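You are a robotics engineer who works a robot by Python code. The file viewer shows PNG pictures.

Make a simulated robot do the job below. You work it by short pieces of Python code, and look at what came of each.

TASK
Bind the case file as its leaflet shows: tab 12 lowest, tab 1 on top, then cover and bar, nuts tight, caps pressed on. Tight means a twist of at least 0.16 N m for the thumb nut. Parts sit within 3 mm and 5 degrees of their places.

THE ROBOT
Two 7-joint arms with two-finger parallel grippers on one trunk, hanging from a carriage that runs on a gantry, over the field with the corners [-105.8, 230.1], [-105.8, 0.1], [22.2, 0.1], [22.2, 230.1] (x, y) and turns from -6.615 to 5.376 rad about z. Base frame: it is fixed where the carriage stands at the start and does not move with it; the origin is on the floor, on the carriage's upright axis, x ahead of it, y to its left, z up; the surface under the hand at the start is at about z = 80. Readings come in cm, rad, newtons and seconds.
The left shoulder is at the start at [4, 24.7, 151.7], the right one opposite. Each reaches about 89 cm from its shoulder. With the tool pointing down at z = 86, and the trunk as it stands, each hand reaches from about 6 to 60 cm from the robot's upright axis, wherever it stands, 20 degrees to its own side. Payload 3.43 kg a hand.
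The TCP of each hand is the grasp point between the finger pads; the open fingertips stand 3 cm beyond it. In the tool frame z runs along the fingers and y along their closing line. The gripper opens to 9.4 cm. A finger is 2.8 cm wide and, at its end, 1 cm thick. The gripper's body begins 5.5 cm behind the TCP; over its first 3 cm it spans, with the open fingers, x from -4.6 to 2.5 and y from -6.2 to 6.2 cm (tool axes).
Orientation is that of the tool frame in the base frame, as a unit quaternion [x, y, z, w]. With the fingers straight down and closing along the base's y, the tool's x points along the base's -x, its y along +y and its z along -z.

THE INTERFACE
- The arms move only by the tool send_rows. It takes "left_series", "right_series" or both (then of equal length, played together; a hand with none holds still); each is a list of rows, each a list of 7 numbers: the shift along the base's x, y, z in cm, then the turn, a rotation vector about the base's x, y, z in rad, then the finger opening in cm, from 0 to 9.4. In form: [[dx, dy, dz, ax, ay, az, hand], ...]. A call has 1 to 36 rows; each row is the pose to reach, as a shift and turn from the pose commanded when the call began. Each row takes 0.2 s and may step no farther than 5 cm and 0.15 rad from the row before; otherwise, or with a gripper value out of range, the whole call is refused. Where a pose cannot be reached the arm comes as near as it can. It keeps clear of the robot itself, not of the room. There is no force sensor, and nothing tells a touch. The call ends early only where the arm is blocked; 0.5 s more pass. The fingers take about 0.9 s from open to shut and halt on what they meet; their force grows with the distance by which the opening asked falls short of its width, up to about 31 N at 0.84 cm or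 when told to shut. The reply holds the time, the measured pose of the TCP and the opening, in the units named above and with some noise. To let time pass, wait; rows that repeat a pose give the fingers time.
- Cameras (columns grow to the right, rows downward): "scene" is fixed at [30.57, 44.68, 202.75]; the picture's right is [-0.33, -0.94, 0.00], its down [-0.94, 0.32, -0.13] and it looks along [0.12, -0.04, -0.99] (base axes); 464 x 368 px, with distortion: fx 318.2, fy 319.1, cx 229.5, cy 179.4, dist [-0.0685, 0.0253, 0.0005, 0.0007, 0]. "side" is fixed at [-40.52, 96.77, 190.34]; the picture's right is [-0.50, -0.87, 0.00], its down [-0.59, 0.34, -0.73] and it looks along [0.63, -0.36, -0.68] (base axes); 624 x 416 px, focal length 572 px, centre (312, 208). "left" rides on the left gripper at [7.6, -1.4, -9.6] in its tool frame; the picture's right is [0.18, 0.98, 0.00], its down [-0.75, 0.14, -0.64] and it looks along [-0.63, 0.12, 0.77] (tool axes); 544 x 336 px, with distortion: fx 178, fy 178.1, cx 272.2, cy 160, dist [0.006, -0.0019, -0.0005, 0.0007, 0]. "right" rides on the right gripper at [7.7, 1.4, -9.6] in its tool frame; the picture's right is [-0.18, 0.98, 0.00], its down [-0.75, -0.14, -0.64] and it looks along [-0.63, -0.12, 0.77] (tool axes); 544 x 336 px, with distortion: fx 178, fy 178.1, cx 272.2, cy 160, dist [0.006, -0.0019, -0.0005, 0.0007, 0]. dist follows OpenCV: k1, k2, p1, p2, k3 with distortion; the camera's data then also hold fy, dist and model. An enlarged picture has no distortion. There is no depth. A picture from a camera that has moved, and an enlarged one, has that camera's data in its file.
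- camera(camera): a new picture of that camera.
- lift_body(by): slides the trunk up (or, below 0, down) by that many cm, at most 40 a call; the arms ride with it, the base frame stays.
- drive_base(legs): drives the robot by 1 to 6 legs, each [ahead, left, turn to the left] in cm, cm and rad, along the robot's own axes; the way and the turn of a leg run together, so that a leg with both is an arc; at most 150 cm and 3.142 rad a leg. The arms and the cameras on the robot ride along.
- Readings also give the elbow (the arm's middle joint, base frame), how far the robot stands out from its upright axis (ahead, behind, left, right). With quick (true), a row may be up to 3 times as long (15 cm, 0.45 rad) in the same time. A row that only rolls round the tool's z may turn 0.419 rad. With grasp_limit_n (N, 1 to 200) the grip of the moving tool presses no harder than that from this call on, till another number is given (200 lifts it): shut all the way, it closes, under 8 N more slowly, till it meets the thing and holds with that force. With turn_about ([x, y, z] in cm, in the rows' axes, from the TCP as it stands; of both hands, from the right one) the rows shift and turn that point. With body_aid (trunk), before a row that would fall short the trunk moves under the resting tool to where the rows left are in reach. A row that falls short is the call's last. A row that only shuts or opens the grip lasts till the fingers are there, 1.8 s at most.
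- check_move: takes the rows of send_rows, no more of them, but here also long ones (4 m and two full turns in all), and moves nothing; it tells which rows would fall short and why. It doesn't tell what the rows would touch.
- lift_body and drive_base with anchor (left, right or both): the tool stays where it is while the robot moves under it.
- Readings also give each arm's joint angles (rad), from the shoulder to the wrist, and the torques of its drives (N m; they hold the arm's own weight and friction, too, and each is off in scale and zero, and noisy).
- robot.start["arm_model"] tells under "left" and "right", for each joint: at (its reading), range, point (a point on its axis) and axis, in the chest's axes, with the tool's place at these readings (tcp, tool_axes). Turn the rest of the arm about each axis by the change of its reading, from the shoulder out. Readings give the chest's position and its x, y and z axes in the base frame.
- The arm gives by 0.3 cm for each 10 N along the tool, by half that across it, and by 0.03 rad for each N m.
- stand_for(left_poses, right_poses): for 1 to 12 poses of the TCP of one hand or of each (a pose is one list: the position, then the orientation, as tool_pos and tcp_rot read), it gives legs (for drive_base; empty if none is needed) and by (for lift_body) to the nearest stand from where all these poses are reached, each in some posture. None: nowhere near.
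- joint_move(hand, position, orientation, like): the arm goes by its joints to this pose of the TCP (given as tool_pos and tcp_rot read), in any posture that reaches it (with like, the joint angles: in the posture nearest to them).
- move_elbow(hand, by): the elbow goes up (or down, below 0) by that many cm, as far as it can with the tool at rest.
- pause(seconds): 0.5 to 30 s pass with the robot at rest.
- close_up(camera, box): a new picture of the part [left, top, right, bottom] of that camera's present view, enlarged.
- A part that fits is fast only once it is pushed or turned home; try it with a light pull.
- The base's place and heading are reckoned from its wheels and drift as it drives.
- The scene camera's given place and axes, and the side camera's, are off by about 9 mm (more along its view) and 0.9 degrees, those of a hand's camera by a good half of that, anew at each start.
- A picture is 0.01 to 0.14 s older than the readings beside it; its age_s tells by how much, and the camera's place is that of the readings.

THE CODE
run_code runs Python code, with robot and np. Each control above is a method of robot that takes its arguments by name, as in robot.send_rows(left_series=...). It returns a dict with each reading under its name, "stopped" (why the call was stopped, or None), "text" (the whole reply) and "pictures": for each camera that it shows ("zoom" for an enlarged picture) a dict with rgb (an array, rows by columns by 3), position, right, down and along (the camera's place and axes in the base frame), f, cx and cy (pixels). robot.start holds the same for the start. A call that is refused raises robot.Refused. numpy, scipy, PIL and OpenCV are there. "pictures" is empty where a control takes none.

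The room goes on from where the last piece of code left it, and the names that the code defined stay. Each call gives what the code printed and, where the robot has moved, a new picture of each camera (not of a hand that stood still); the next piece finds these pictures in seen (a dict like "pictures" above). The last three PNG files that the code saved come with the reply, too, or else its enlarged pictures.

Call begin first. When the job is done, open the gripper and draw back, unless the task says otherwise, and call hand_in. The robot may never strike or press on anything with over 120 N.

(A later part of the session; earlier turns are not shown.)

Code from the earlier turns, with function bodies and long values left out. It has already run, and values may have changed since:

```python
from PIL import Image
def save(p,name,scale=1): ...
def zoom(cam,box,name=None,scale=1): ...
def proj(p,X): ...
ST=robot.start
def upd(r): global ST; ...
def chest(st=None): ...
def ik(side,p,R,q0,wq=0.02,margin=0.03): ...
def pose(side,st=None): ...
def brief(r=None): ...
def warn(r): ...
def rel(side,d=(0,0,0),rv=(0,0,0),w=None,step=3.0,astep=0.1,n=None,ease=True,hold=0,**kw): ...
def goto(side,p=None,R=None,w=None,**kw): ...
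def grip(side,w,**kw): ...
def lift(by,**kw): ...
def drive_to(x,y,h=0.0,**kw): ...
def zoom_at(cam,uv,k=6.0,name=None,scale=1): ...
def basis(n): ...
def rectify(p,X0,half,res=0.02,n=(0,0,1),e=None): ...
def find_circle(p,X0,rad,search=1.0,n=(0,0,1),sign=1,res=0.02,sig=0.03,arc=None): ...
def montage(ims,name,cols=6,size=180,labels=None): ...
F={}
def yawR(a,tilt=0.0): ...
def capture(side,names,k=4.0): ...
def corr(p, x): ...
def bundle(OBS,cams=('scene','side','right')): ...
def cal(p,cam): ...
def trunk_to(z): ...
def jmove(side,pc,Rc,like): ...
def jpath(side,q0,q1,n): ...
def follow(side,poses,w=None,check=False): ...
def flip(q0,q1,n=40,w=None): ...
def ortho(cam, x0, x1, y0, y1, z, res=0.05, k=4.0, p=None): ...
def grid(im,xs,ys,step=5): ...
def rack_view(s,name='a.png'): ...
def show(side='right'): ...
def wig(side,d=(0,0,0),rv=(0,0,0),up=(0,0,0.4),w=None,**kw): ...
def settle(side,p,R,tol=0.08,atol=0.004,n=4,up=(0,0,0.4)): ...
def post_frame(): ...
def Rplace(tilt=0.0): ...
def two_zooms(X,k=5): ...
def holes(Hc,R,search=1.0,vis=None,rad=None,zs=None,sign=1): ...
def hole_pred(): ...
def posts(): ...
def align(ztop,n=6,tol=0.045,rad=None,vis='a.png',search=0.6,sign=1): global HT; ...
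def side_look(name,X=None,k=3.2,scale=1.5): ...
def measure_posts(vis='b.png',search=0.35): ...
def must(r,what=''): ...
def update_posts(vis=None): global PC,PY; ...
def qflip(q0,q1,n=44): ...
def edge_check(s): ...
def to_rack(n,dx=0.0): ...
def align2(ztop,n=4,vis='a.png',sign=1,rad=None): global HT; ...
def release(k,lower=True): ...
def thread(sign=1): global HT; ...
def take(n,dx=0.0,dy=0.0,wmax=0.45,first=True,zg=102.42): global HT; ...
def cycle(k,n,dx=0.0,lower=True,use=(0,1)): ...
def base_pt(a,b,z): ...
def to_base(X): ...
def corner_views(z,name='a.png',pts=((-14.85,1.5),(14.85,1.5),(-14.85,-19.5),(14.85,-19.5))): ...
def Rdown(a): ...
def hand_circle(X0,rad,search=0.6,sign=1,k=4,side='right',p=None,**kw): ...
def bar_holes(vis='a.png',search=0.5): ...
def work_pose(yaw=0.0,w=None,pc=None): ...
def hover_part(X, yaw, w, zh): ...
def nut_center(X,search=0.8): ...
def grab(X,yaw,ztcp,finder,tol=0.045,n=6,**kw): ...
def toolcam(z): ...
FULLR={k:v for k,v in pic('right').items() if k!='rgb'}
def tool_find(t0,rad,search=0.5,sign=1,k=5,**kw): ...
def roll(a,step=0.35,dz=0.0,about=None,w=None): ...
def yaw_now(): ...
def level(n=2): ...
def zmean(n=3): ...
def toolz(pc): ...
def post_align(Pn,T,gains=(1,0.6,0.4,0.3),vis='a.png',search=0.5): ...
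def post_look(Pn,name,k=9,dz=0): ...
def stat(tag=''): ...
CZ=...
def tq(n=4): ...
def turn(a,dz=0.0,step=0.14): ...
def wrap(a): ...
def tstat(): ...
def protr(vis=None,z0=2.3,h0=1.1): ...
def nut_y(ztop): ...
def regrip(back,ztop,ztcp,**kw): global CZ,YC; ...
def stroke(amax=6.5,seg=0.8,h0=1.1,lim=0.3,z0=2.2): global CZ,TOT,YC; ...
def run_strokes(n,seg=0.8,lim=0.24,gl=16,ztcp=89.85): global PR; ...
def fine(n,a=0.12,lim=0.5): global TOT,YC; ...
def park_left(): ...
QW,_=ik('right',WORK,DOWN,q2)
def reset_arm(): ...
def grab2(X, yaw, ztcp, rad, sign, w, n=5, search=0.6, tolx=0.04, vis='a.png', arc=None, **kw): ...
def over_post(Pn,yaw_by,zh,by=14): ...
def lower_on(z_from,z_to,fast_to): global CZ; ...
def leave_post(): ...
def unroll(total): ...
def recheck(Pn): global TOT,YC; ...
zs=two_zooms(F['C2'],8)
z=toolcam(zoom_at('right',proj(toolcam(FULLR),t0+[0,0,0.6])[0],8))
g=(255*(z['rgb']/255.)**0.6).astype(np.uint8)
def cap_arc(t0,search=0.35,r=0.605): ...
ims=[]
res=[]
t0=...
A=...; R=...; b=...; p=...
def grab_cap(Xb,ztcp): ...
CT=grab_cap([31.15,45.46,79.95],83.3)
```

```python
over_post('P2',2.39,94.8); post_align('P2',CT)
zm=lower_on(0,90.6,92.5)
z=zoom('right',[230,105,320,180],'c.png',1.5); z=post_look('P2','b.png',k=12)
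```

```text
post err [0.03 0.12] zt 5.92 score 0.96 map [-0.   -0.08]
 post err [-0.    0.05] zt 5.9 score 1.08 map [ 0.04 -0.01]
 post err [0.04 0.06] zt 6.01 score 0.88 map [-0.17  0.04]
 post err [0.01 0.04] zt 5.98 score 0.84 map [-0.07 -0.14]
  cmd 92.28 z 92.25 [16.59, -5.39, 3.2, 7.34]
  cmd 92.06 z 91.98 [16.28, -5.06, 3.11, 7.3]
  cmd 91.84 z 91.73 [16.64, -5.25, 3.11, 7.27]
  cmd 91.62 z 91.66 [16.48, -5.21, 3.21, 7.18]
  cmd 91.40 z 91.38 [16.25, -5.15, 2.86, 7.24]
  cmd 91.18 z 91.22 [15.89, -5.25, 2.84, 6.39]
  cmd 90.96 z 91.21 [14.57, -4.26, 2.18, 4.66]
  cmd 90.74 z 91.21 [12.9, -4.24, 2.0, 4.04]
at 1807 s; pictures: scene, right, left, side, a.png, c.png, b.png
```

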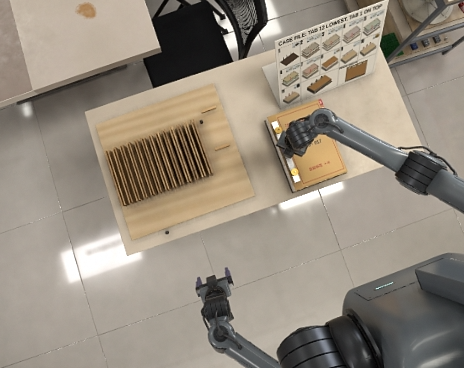

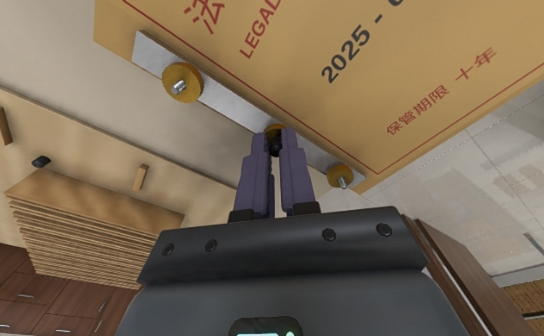

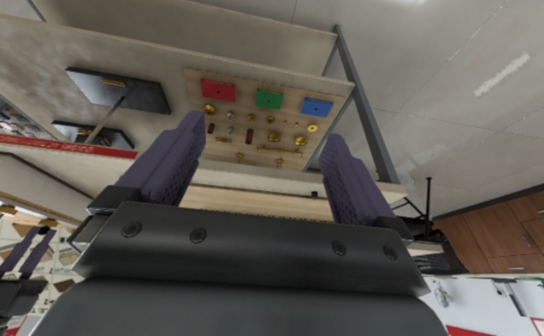

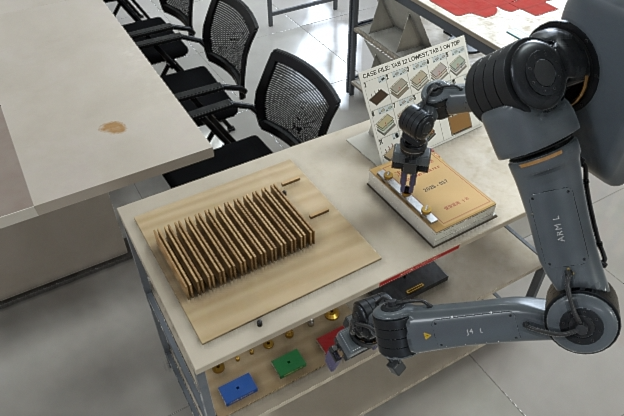

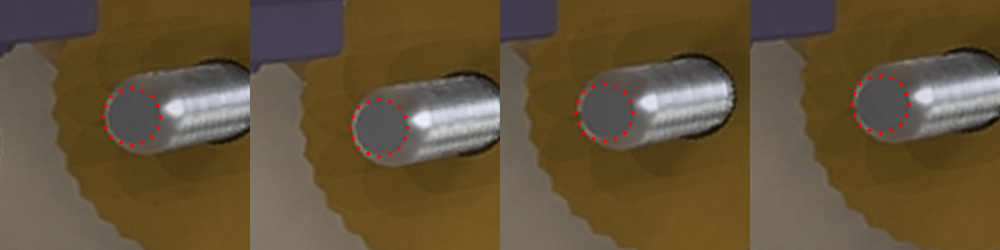

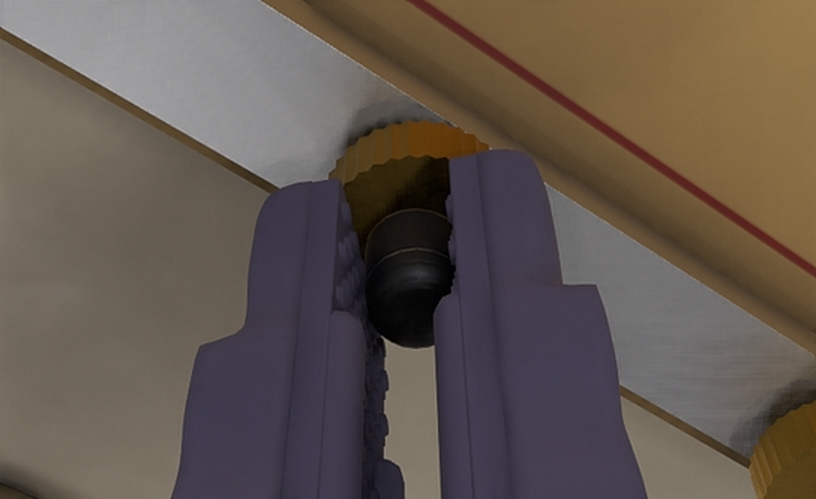

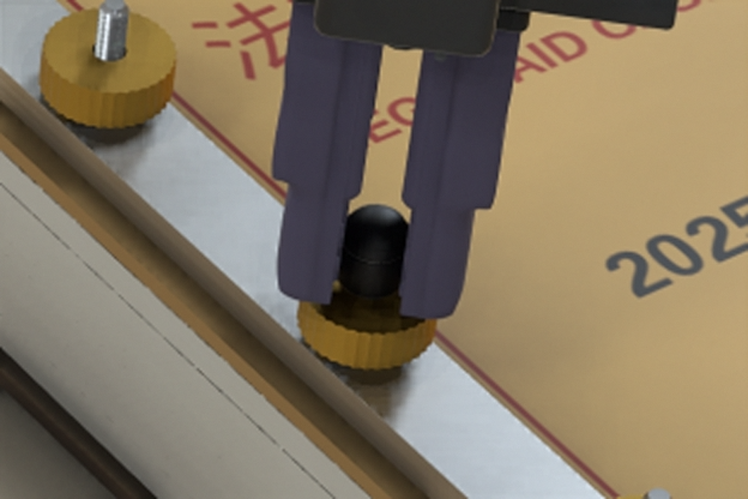

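```python
def press_steps(n,d=0.2):
    global CZ
    for i in range(n):
        must(rel('right',[0,0,-d],n=1,hold=3)); CZ-=d
        zm=0.5*(ST['right_tool_pos'][2]+zmean(1)); o=cap_arc(CT,0.35)
        print('  cmd %.2f z %.2f'%(CZ,zm),ST['right_joint torques'][:4],'cap',o['X'].round(2),ST['right_width'])
press_steps(3)
z=post_look('P2','b.png',k=12)
```

```text
cmd 90.54 z 91.24 [11.57, -3.1, 1.69, 3.59] cap [-0.02  0.06  3.25] 1.2
  cmd 90.34 z 91.14 [11.19, -2.86, 1.49, 2.92] cap [-0.09  0.05  3.25] 1.2
  cmd 90.14 z 90.98 [11.03, -2.7, 1.3, 2.96] cap [-0.2   0.03  3.25] 1.2
at 1810 s; pictures: scene, side, b.png
```

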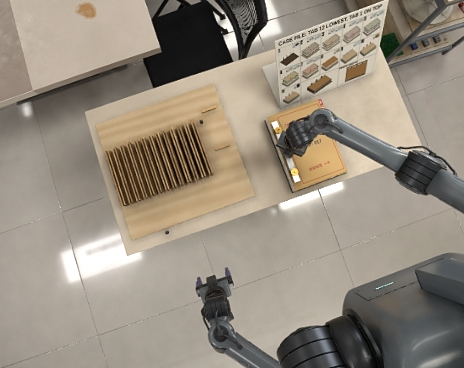

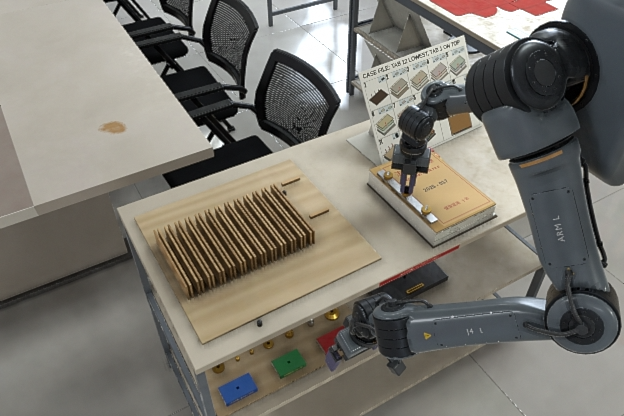

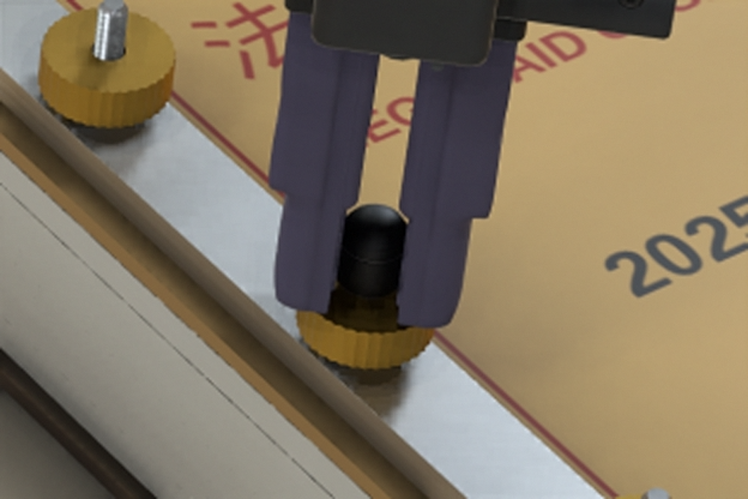

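```python
def cap_top(Pn,name=None):
    z=cal(post_look(Pn,name,k=12),'side')
    o=find_circle(z,F[Pn]+[0,0,-0.95],0.605,0.5,sign=1,res=0.01,sig=0.02,arc=(-0.73,0.68,0.3))
    d=o['X']-F[Pn]; return d[:2].round(2),round(o['score'],2)
def pull_test(Pn,N=4):
    global CZ
    zm=0.5*(ST['right_tool_pos'][2]+zmean(1))
    must(rel('right',[0,0,zm-CZ-0.05],n=2,hold=1)); CZ=zm-0.05
    grip('right',2.2); must(rel('right',[0,0,91.2-CZ],n=1,hold=1)); CZ=91.2
    post_look(Pn,'a.png',k=12)
    grip('right',0,grasp_limit_n=N); upd(robot.pause(seconds=0.5)); print('w',ST['right_width'],ST['right_joint torques'][:4])
    for i in range(3):
        must(rel('right',[0,0,0.17],n=1,hold=3)); CZ+=0.17; print('  cmd %.2f'%CZ,ST['right_tool_pos'],ST['right_width'],ST['right_joint torques'][:4])
    post_look(Pn,'b.png',k=12)
pull_test('P2')
```

```text
w 1.28 [16.43, -5.44, 3.09, 7.32]
  cmd 91.37 [46.64, 16.79, 91.26] 1.29 [17.83, -6.58, 3.25, 7.43]
  cmd 91.54 [46.54, 16.61, 91.34] 1.29 [17.87, -6.41, 3.54, 7.96]
  cmd 91.71 [46.5, 16.72, 91.55] 1.29 [17.9, -6.28, 3.58, 8.0]
at 1818 s; pictures: scene, right, side, a.png, b.png
```

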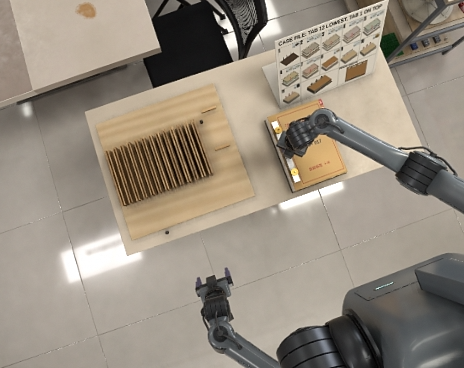

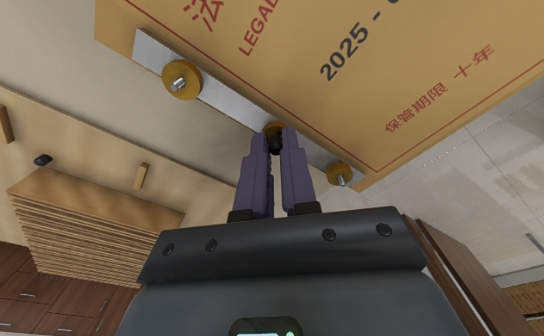

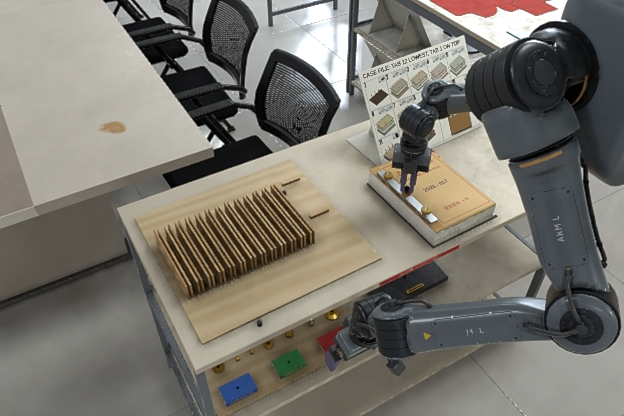

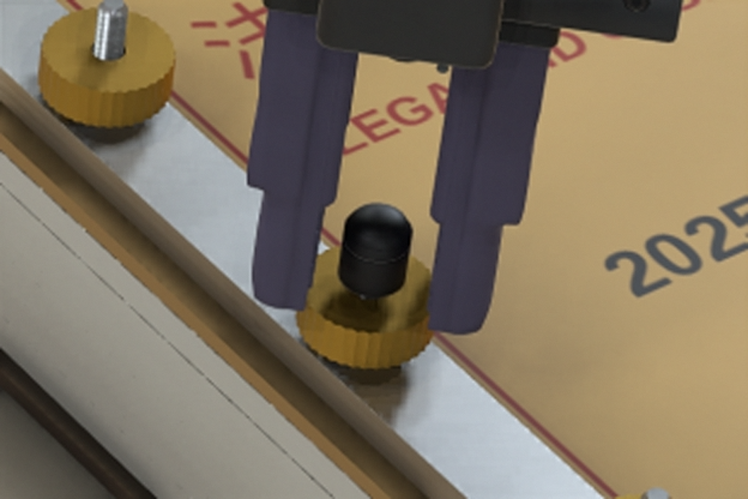

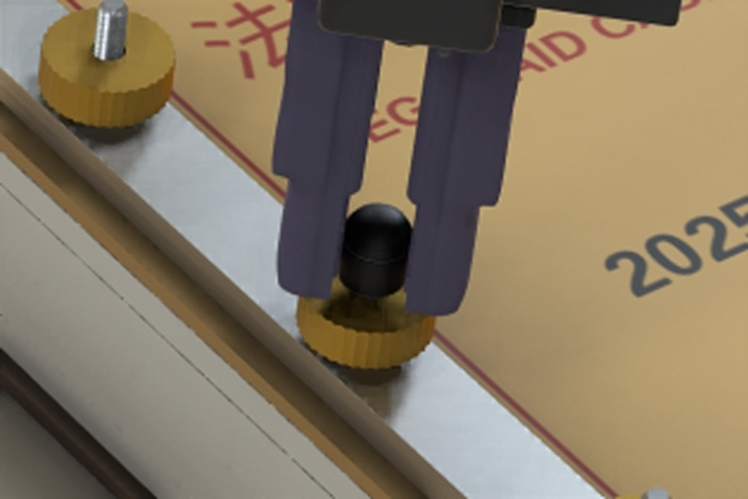

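```python
def top_press(Pn,depth=1.2):
    global CZ
    grip('right',2.4,grasp_limit_n=200); must(rel('right',[0,0,95-CZ],n=4,hold=1)); CZ=95
    print('before',cap_top(Pn,'a.png'))
    grip('right',0); must(rel('right',[0,0,93.2-CZ],n=3,hold=1)); CZ=93.2
    t0=np.array(ST['right_joint torques'][:4])
    for i in range(14):
        must(rel('right',[0,0,-0.2],n=1,hold=2)); CZ-=0.2
        zm=0.5*(ST['right_tool_pos'][2]+zmean(1)); dt=np.array(ST['right_joint torques'][:4])-t0; print('  cmd %.2f z %.2f'%(CZ,zm),dt.round(1),ST['right_width'])
        if zm-CZ>depth: break
    upd(robot.pause(seconds=0.5)); post_look(Pn,'b.png',k=12)
    must(rel('right',[0,0,95-CZ],n=6,hold=1)); CZ=95; grip('right',2.8)
    print('after',cap_top(Pn,'c.png'))
top_press('P2')
```

```text
before (array([ 0.04, -0.05]), 2.01)
  cmd 93.00 z 92.92 [ 0.8 -0.6 -0.1 -0.1] 0.02
  cmd 92.80 z 92.74 [ 0.   0.2 -0.3 -0. ] 0.02
  cmd 92.60 z 92.57 [ 0.  -0.3 -0.2 -1.2] 0.02
  cmd 92.40 z 92.56 [-0.9  0.5 -0.4 -2.1] 0.02
  cmd 92.20 z 92.60 [-2.3  1.4 -1.3 -3.1] 0.02
  cmd 92.00 z 92.60 [-3.1  2.6 -1.  -3.5] 0.02
  cmd 91.80 z 92.59 [-5.4  3.3 -1.9 -4.6] 0.02
  cmd 91.60 z 92.67 [-5.7  3.2 -1.9 -5.6] 0.02
  cmd 91.40 z 92.71 [-6.6  3.9 -2.1 -6.5] 0.02
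after (array([ 0.07, -0.04]), 1.99)
at 1832 s; pictures: scene, right, side, a.png, b.png, c.png
```

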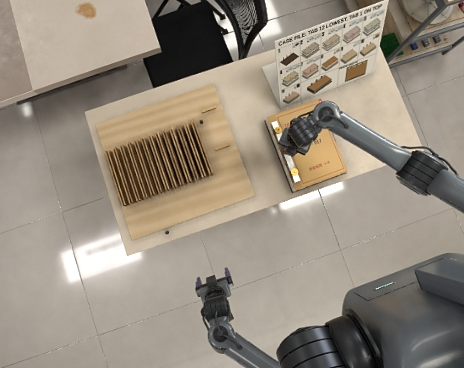

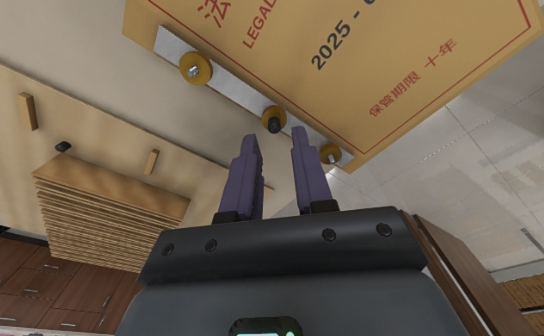

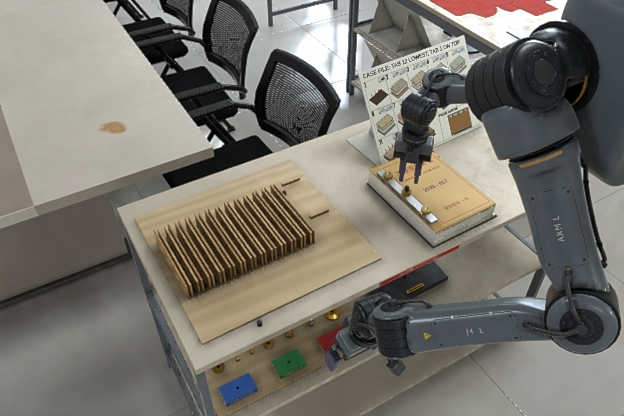

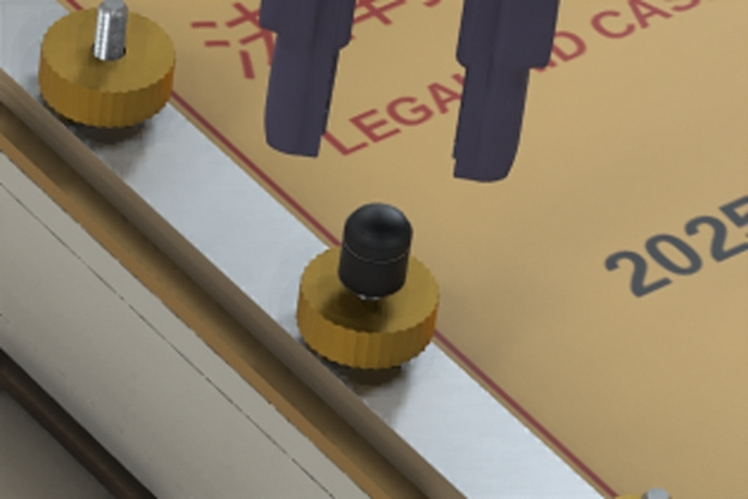

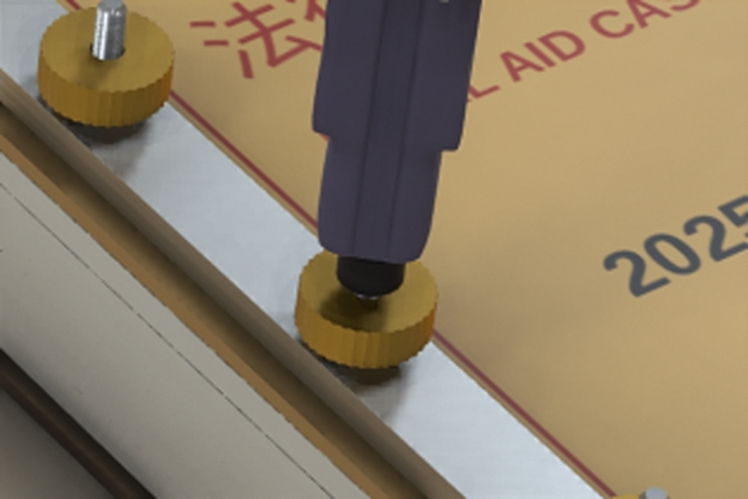

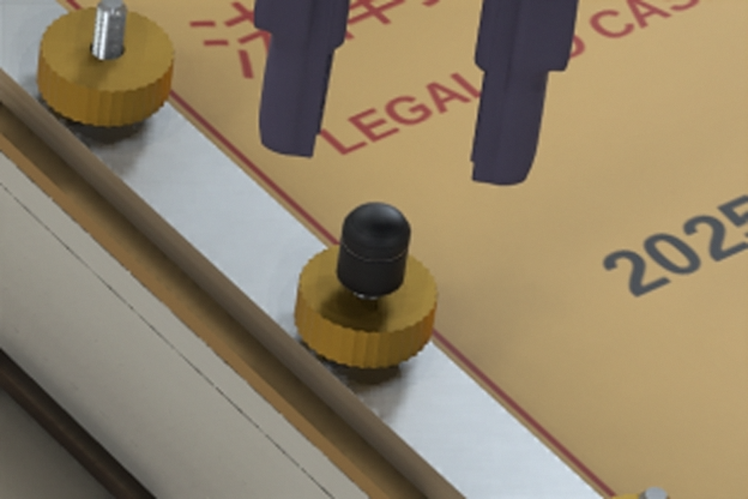

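```python
def away():
    must(rel('right',[0,0,3])); must(trunk_to(162) or {}); unroll(yaw_now()%(2*np.pi)); must(drive_to(-22,25)); reset_arm()
away()
hover_part(F['C1'],0,2.8,86.2)
CT=grab_cap([32.75,68.5,79.95],83.3)
```

```text
[0.169, -0.07, -0.365, 1.328, -0.002, -1.51, 0.375]
  cap in tool [0.17 0.   6.18] 2.16
  cap in tool [-0.03  0.07  6.24] 1.99
  cap in tool [-0.06 -0.03  3.35] 1.29
  cap in tool [-0.07  0.06  3.36] 1.14
gripped [-0.07   0.057  3.356] 1.17
lifted [-0.06   0.037  3.351] 1.8855901956558228 1.17
at 1855 s; pictures: scene, right, left, side, a.png, b.png
```

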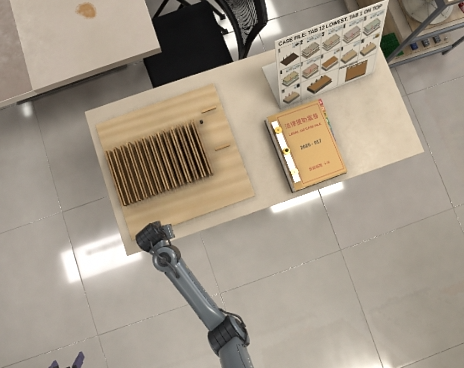

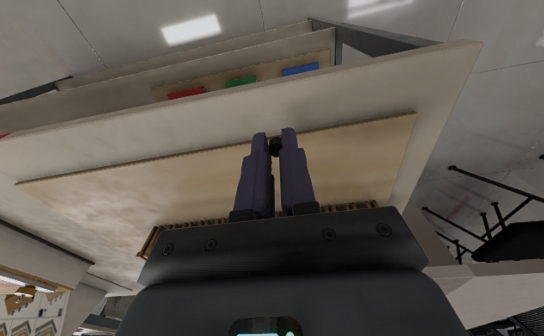

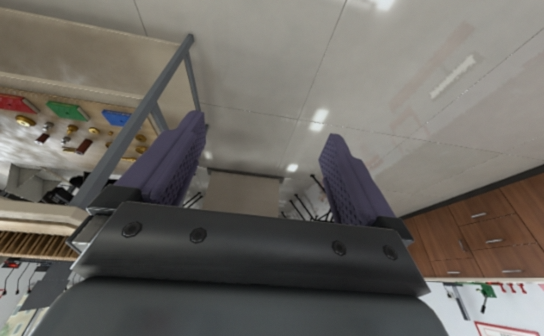

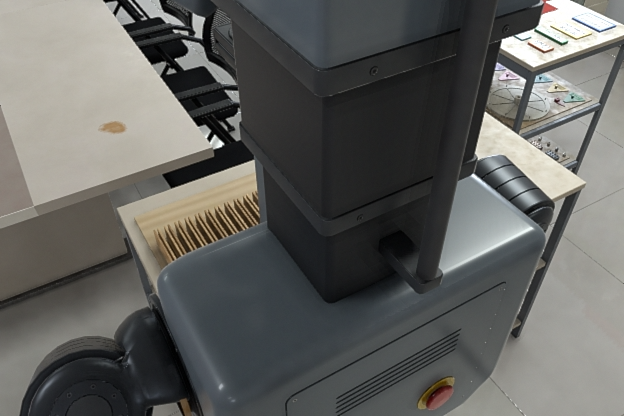

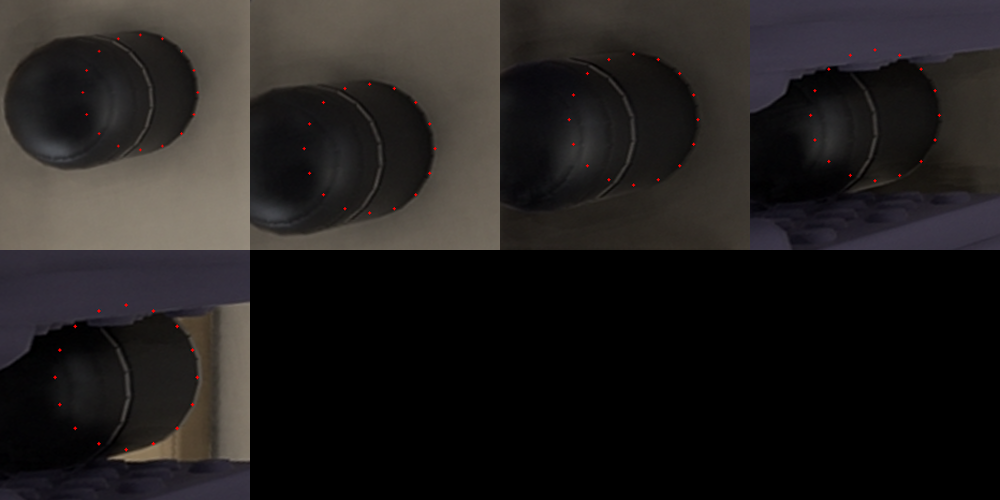

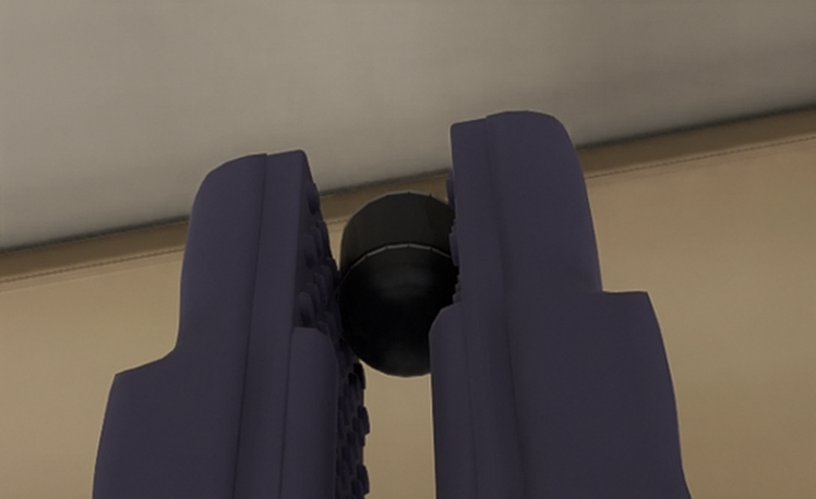

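```python
over_post('P1',2.39,94.8); post_align('P1',CT)
zm=lower_on(0,90.6,92.6)
z=post_look('P1','b.png',k=12)
```

```text
post err [ 0.01 -0.01] zt 6.05 score 1.0 map [0.06 0.02]
 post err [ 0.01 -0.01] zt 6.04 score 0.92 map [0.06 0.01]
 post err [-0.03 -0.06] zt 6.04 score 0.86 map [ 0.14 -0.04]
 post err [ 0.02 -0.04] zt 5.91 score 0.88 map [0.02 0.05]
  cmd 92.38 z 92.36 [16.59, -5.39, 2.79, 7.43]
  cmd 92.16 z 92.23 [16.24, -5.28, 3.09, 7.41]
  cmd 91.94 z 91.98 [16.32, -5.29, 2.69, 7.16]
  cmd 91.72 z 91.86 [16.39, -5.39, 3.1, 7.34]
  cmd 91.50 z 91.60 [16.45, -5.1, 2.89, 7.25]
  cmd 91.28 z 91.43 [16.41, -5.52, 3.14, 7.13]
  cmd 91.06 z 91.39 [15.22, -5.01, 2.53, 6.2]
at 1879 s; pictures: scene, right, left, side, a.png, b.png
```

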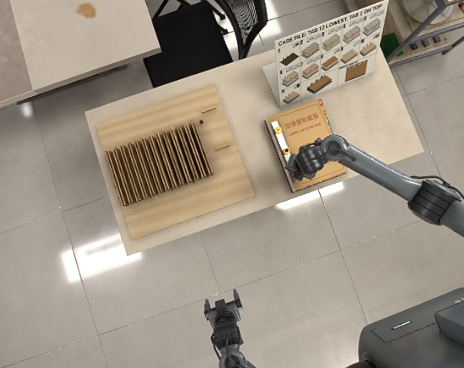

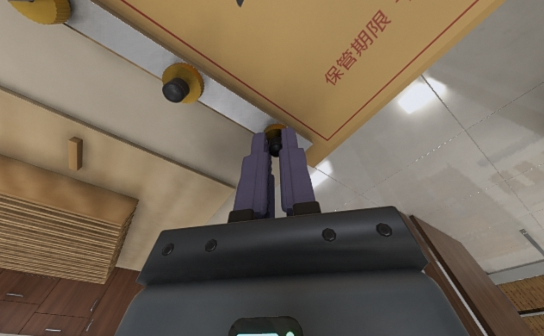

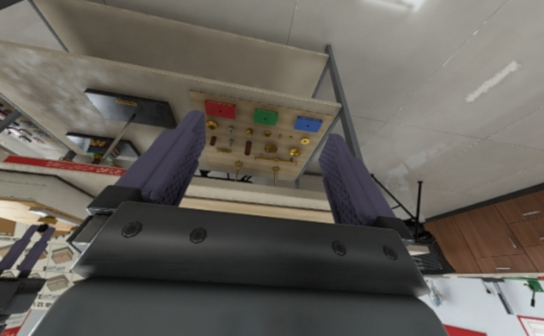

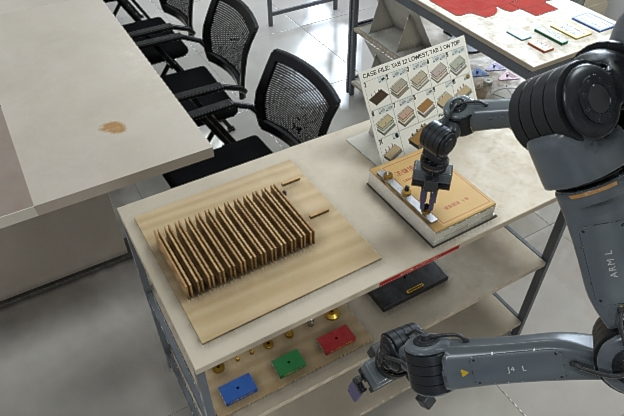

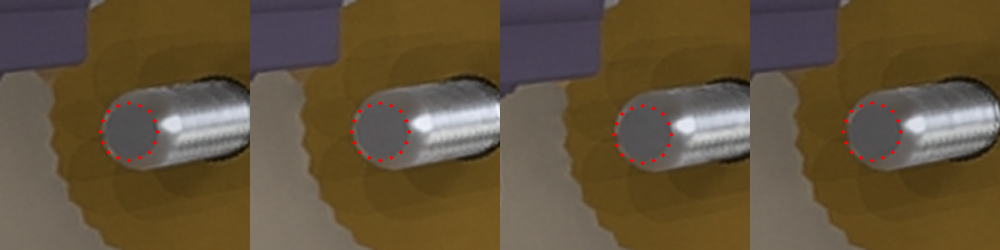

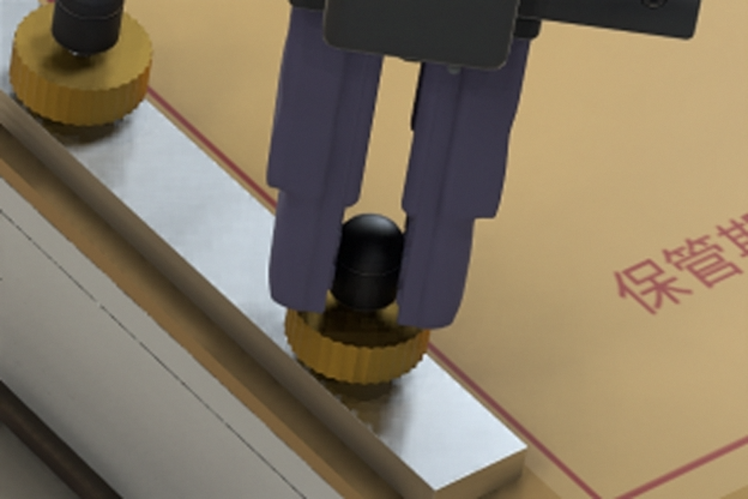

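```python
press_steps(3)
pull_test('P1'); 
a_=np.array(Image.open('a.png')); b_=np.array(Image.open('b.png'))
top_press('P1',depth=1.0)
c_=np.array(Image.open('c.png'))
save(np.hstack([x[100:420,230:520] for x in (a_,b_,c_)]),'d.png',1.3)
```

```text
cmd 90.86 z 91.32 [14.12, -4.24, 2.5, 4.8] cap [-0.07  0.06  3.35] 1.17
  cmd 90.66 z 91.32 [12.4, -4.15, 1.65, 3.88] cap [-0.07  0.06  3.35] 1.17
  cmd 90.46 z 91.26 [11.15, -3.49, 1.59, 2.84] cap [-0.08  0.06  3.35] 1.17
w 1.26 [16.38, -5.62, 3.09, 6.85]
  cmd 91.37 [38.18, 16.42, 91.36] 1.26 [16.05, -6.22, 2.91, 7.84]
  cmd 91.54 [38.29, 16.44, 91.46] 1.27 [17.65, -6.64, 3.47, 7.73]
  cmd 91.71 [38.39, 16.61, 91.68] 1.27 [17.29, -6.1, 3.55, 8.09]
before (array([ 0.09, -0.02]), 2.24)
  cmd 93.00 z 93.04 [ 0.6 -0.6  0.2 -0.1] 0.0
  cmd 92.80 z 92.81 [ 0.6 -0.6  0.2 -0.1] 0.0
  cmd 92.60 z 92.71 [ 0.4 -0.5  0.2 -0.1] 0.0
  cmd 92.40 z 92.55 [-0.  -0.6  0.1 -1.1] 0.0
  cmd 92.20 z 92.55 [-1.   0.1 -0.1 -2.1] 0.0
  cmd 92.00 z 92.54 [-2.1  0.7 -0.6 -3.1] 0.0
  cmd 91.80 z 92.60 [-4.3  2.  -1.1 -3.9] 0.0
  cmd 91.60 z 92.59 [-5.1  2.4 -1.3 -5.3] 0.0
  cmd 91.40 z 92.56 [-6.3  3.1 -1.7 -6.2] 0.0
after (array([ 0.11, -0.01]), 2.19)
at 1902 s; pictures: scene, right, side, b.png, c.png, d.png
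```

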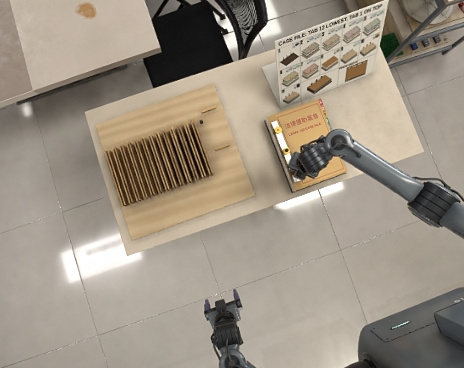

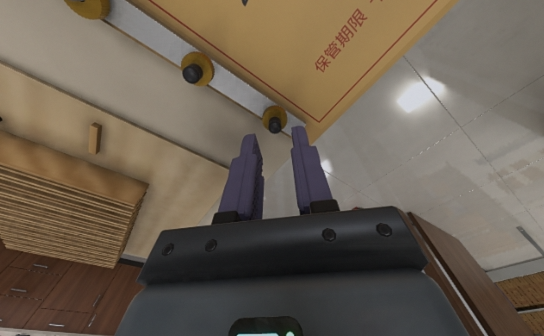

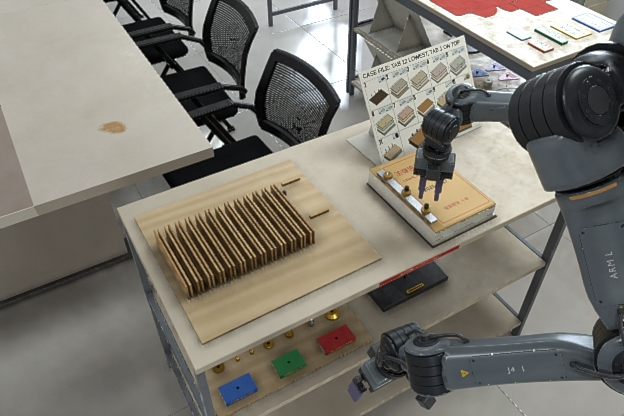

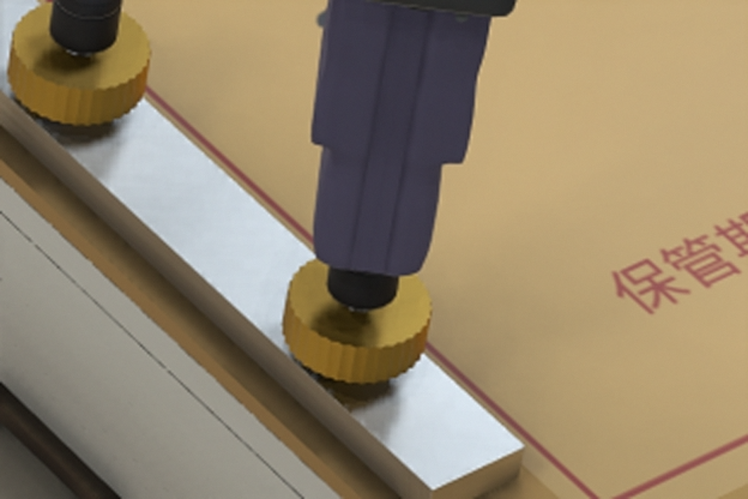

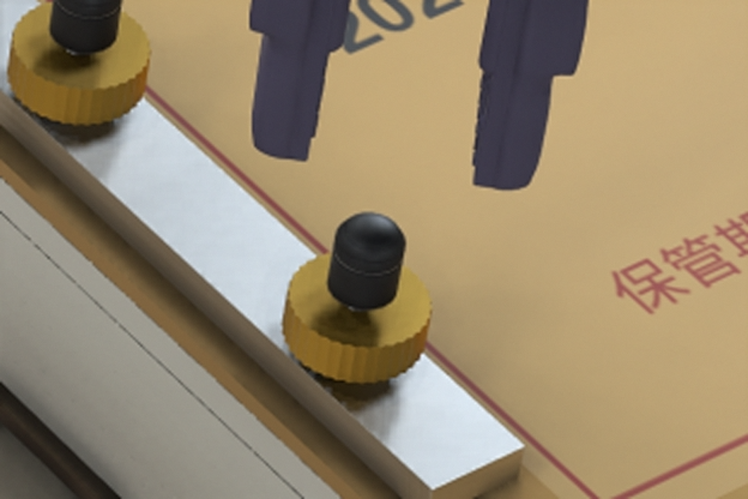

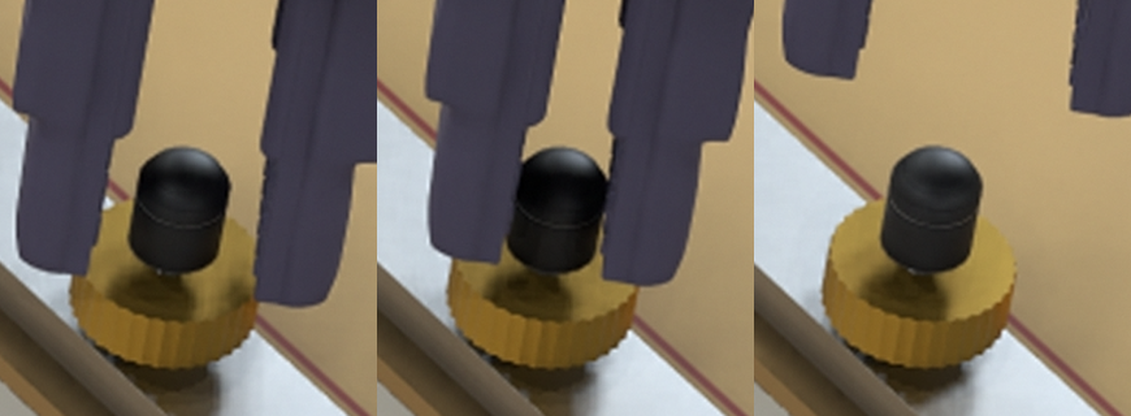

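```python
away()
X0=np.array([69.4,42.7,81.7]); zs=two_zooms(X0,7); save(zs[0],'a.png',1.5); save(zs[1],'b.png',1.2)
im,xs,ys=ortho('scene',62,77,34,50,80.75,0.025,k=6); save(grid(im,xs,ys,2),'c.png')
for pc in ([62,-12,-43],[62,-12,-38]):
    for yw in (0,np.pi/2): print(pc,yw,ik('right',np.array(pc,float),Rdown(yw),QW-[0,0,0,0,0,0,yw]))
print(ST['stands out'])
```

```text
[0.171, -0.065, -0.374, 1.325, -0.021, -1.506, 0.401]
[62, -12, -43] 0 (array([ 0.644, -0.129, -0.165,  1.029, -0.03 , -1.684,  0.238]), np.float64(1.8379195137155446e-05))
[62, -12, -43] 1.5707963267948966 (array([ 0.644, -0.129, -0.164,  1.028, -0.03 , -1.683, -1.332]), np.float64(1.8426388289115192e-05))
[62, -12, -38] 0 (array([ 0.66 , -0.134, -0.164,  1.14 , -0.016, -1.811,  0.226]), np.float64(1.4405485767138211e-05))
[62, -12, -38] 1.5707963267948966 (array([ 0.661, -0.134, -0.164,  1.139, -0.016, -1.811, -1.344]), np.float64(1.4432786810102802e-05))
[50.9, 26.0, 48.3, 30.7]
at 1910 s; pictures: scene, right, left, side, a.png, b.png, c.png
```

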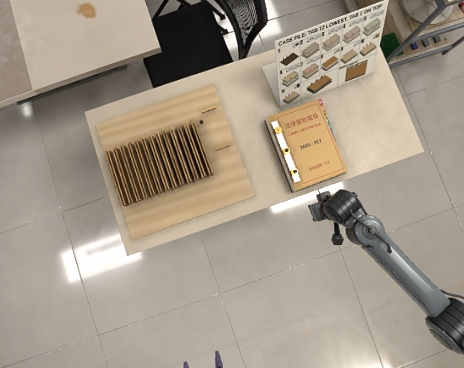

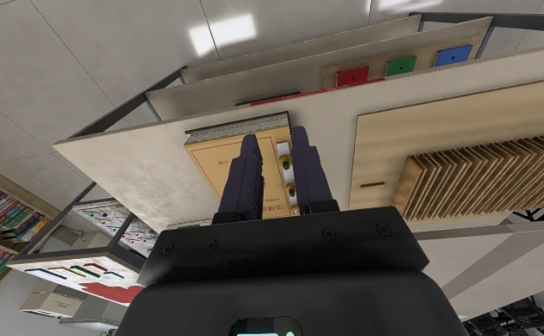

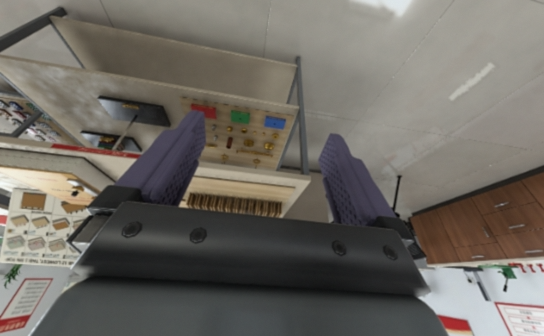

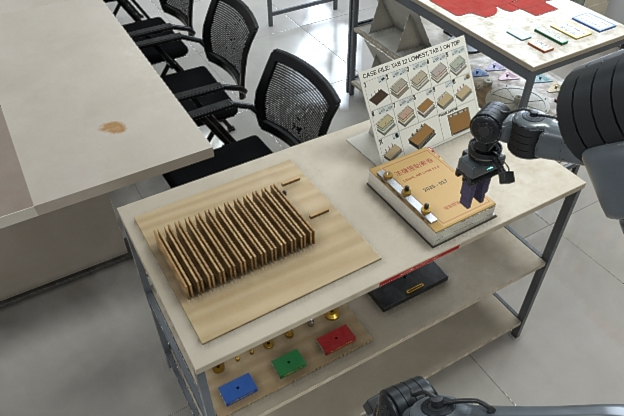

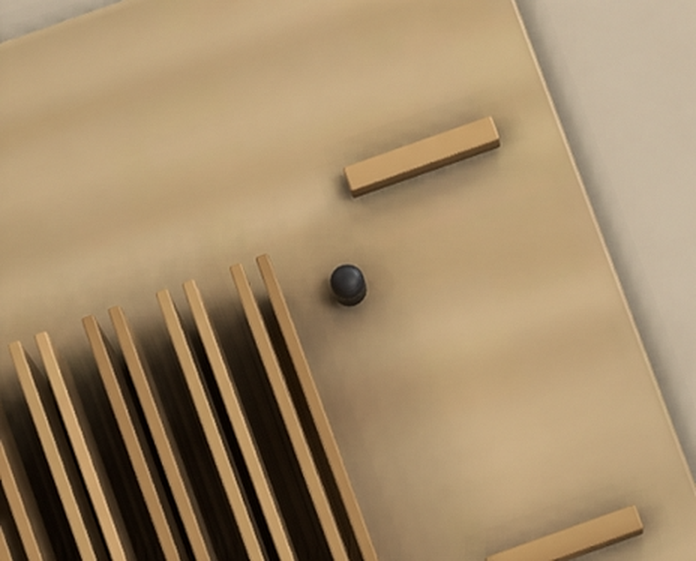

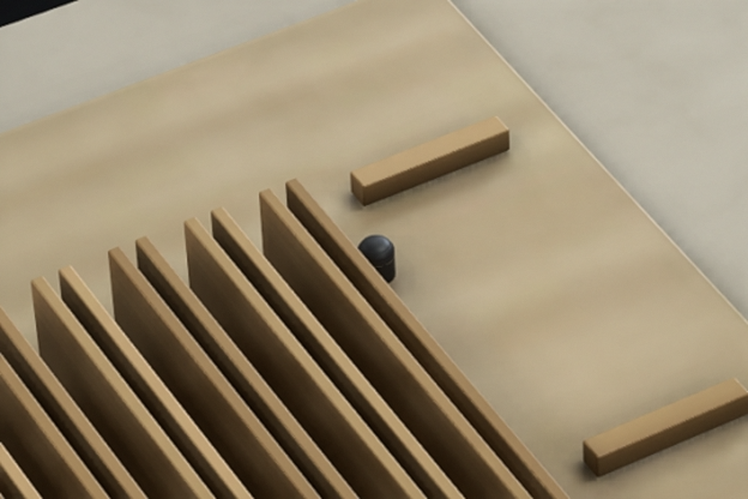

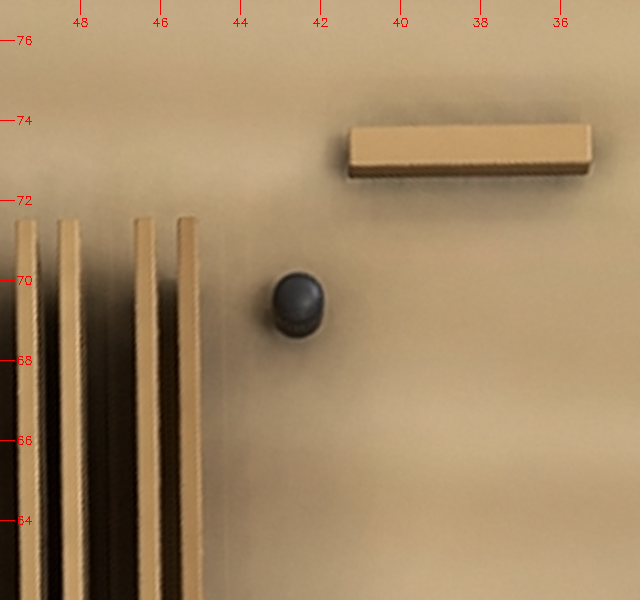

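```python
X=np.array([69.2,42.6,80.75])
c,C=chest(); must(goto('right',c+C@np.array([62,-12,-43.]),Rdown(np.pi/2),w=2.8))
must(drive_to(X[0]-62,X[1]+12))
must(goto('right',[X[0],X[1],ST['right_tool_pos'][2]],Rdown(np.pi/2)))
must(lift(91-ST['right_tool_pos'][2])); must(settle('right',[X[0],X[1],91],Rdown(np.pi/2),n=2))
p,R=pose('right'); o=cap_arc((X-p)@R,0.5); print(o['X'],o['score']); assert o['score']>1 and np.abs(o['X'][:2]).max()<0.45
must(lift(87-ST['right_tool_pos'][2])); brief()
CT=grab_cap(X,84.1)
```

```text
[-0.004  0.183 10.2  ] 2.0190136432647705
left [19.91, 96.33, 68.66] [0.004, 0.99, 0.003, 0.144] 9.35 [-0.757, -0.072, 0.696, 1.82, -0.764, -0.714, 0.106]
right [69.18, 42.49, 87.15] [-0.707, 0.707, -0.002, 0.001] 2.79 [0.7, -0.113, -0.045, 0.934, -0.773, -1.66, -0.691]
base [7.41, 54.32, -0.004] [7.78, 54.34, 130.4] [1.0, -0.0026, 0.0001] t 1925.4
  cap in tool [-0.08  0.16  6.35] 1.9
  cap in tool [ 0.   -0.01  6.26] 1.93
  cap in tool [-0.06 -0.07  3.41] 1.54
  cap in tool [-0.03  0.03  3.42] 1.58
gripped [-0.035  0.035  3.421] 1.22
lifted [-0.025  0.025  3.415] 2.001922130584717 1.22
at 1931 s; pictures: scene, right, left, side, a.png, b.png
```

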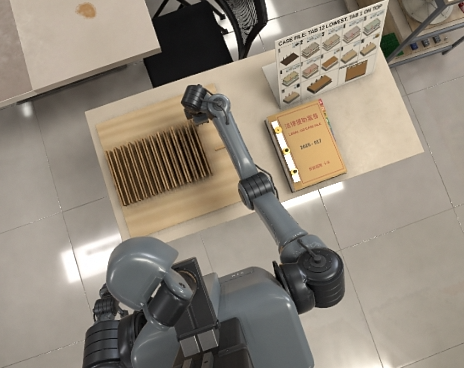

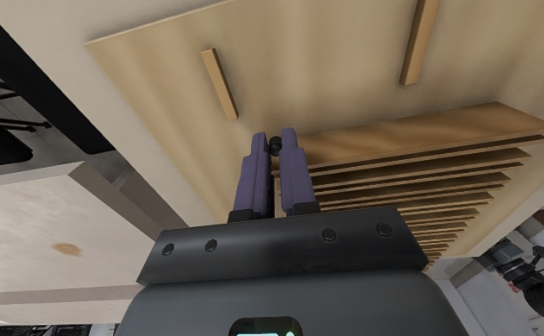

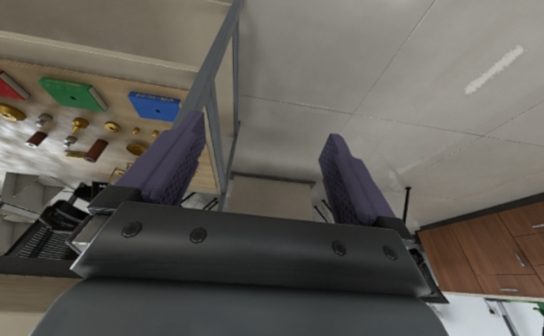

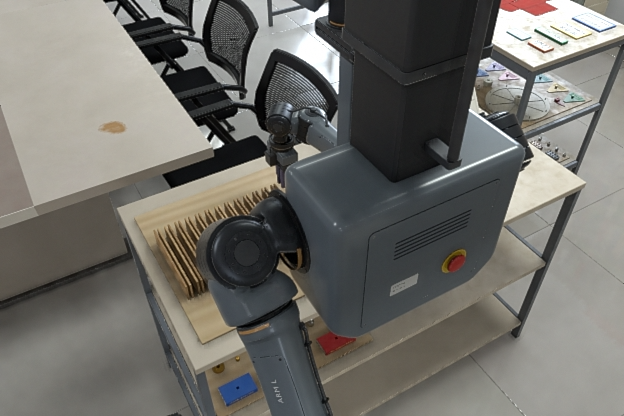

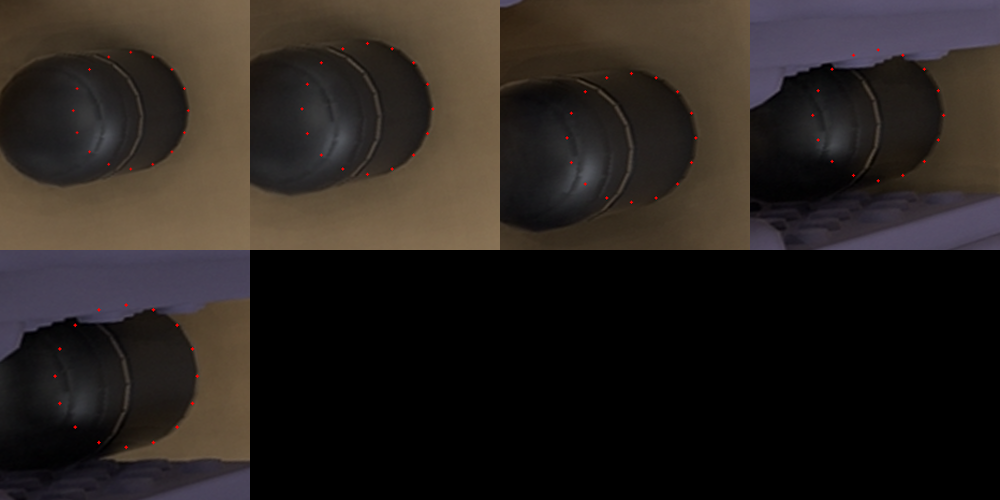

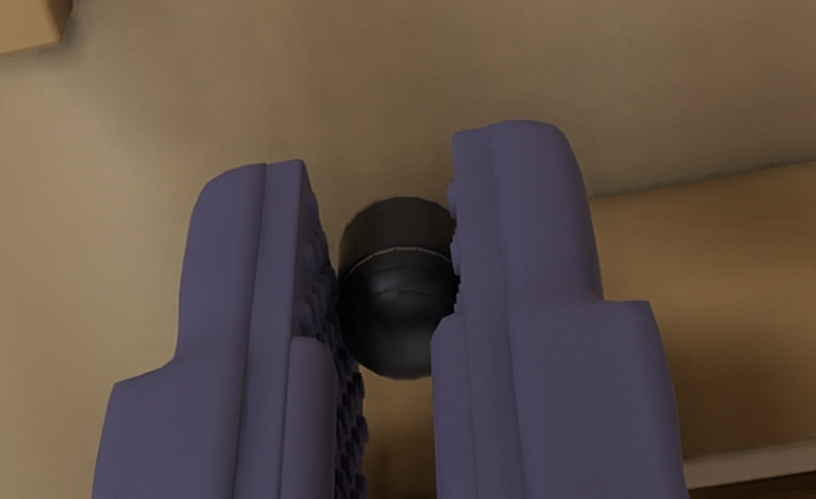

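```python
must(trunk_to(158) or {}); work_pose(np.pi/2); print(ST['right_tool_pos'],ST['right_joint angles'])
over_post('P3',2.39-np.pi/2,94.9); post_align('P3',CT,search=0.55)
zm=lower_on(0,90.6,92.65)
z=post_look('P3','b.png',k=12)
```

```text
[53.64, 46.08, 100.56] [0.258, -0.012, -0.321, 1.25, -0.777, -1.473, -0.483]
 post err [0.1  0.14] zt 5.93 score 0.88 map [-0.    0.07]
 post err [-0.05  0.04] zt 6.02 score 0.78 map [0.19 0.08]
 post err [ 0.13 -0.03] zt 5.96 score 0.82 map [ 0.14 -0.01]
 post err [-0.03 -0.04] zt 6.07 score 0.99 map [0.08 0.14]
  cmd 92.43 z 92.38 [15.61, -5.93, 2.15, 7.91]
  cmd 92.21 z 92.17 [15.26, -6.03, 2.44, 7.88]
  cmd 91.99 z 91.89 [15.51, -5.95, 2.39, 7.92]
  cmd 91.77 z 91.77 [15.43, -6.19, 2.21, 7.79]
  cmd 91.55 z 91.53 [16.01, -6.5, 2.42, 7.36]
  cmd 91.33 z 91.38 [14.46, -5.61, 2.09, 7.2]
  cmd 91.11 z 91.37 [13.66, -5.13, 1.96, 6.33]
  cmd 90.89 z 91.36 [12.46, -3.97, 1.74, 4.69]
at 1958 s; pictures: scene, right, left, side, a.png, b.png
```

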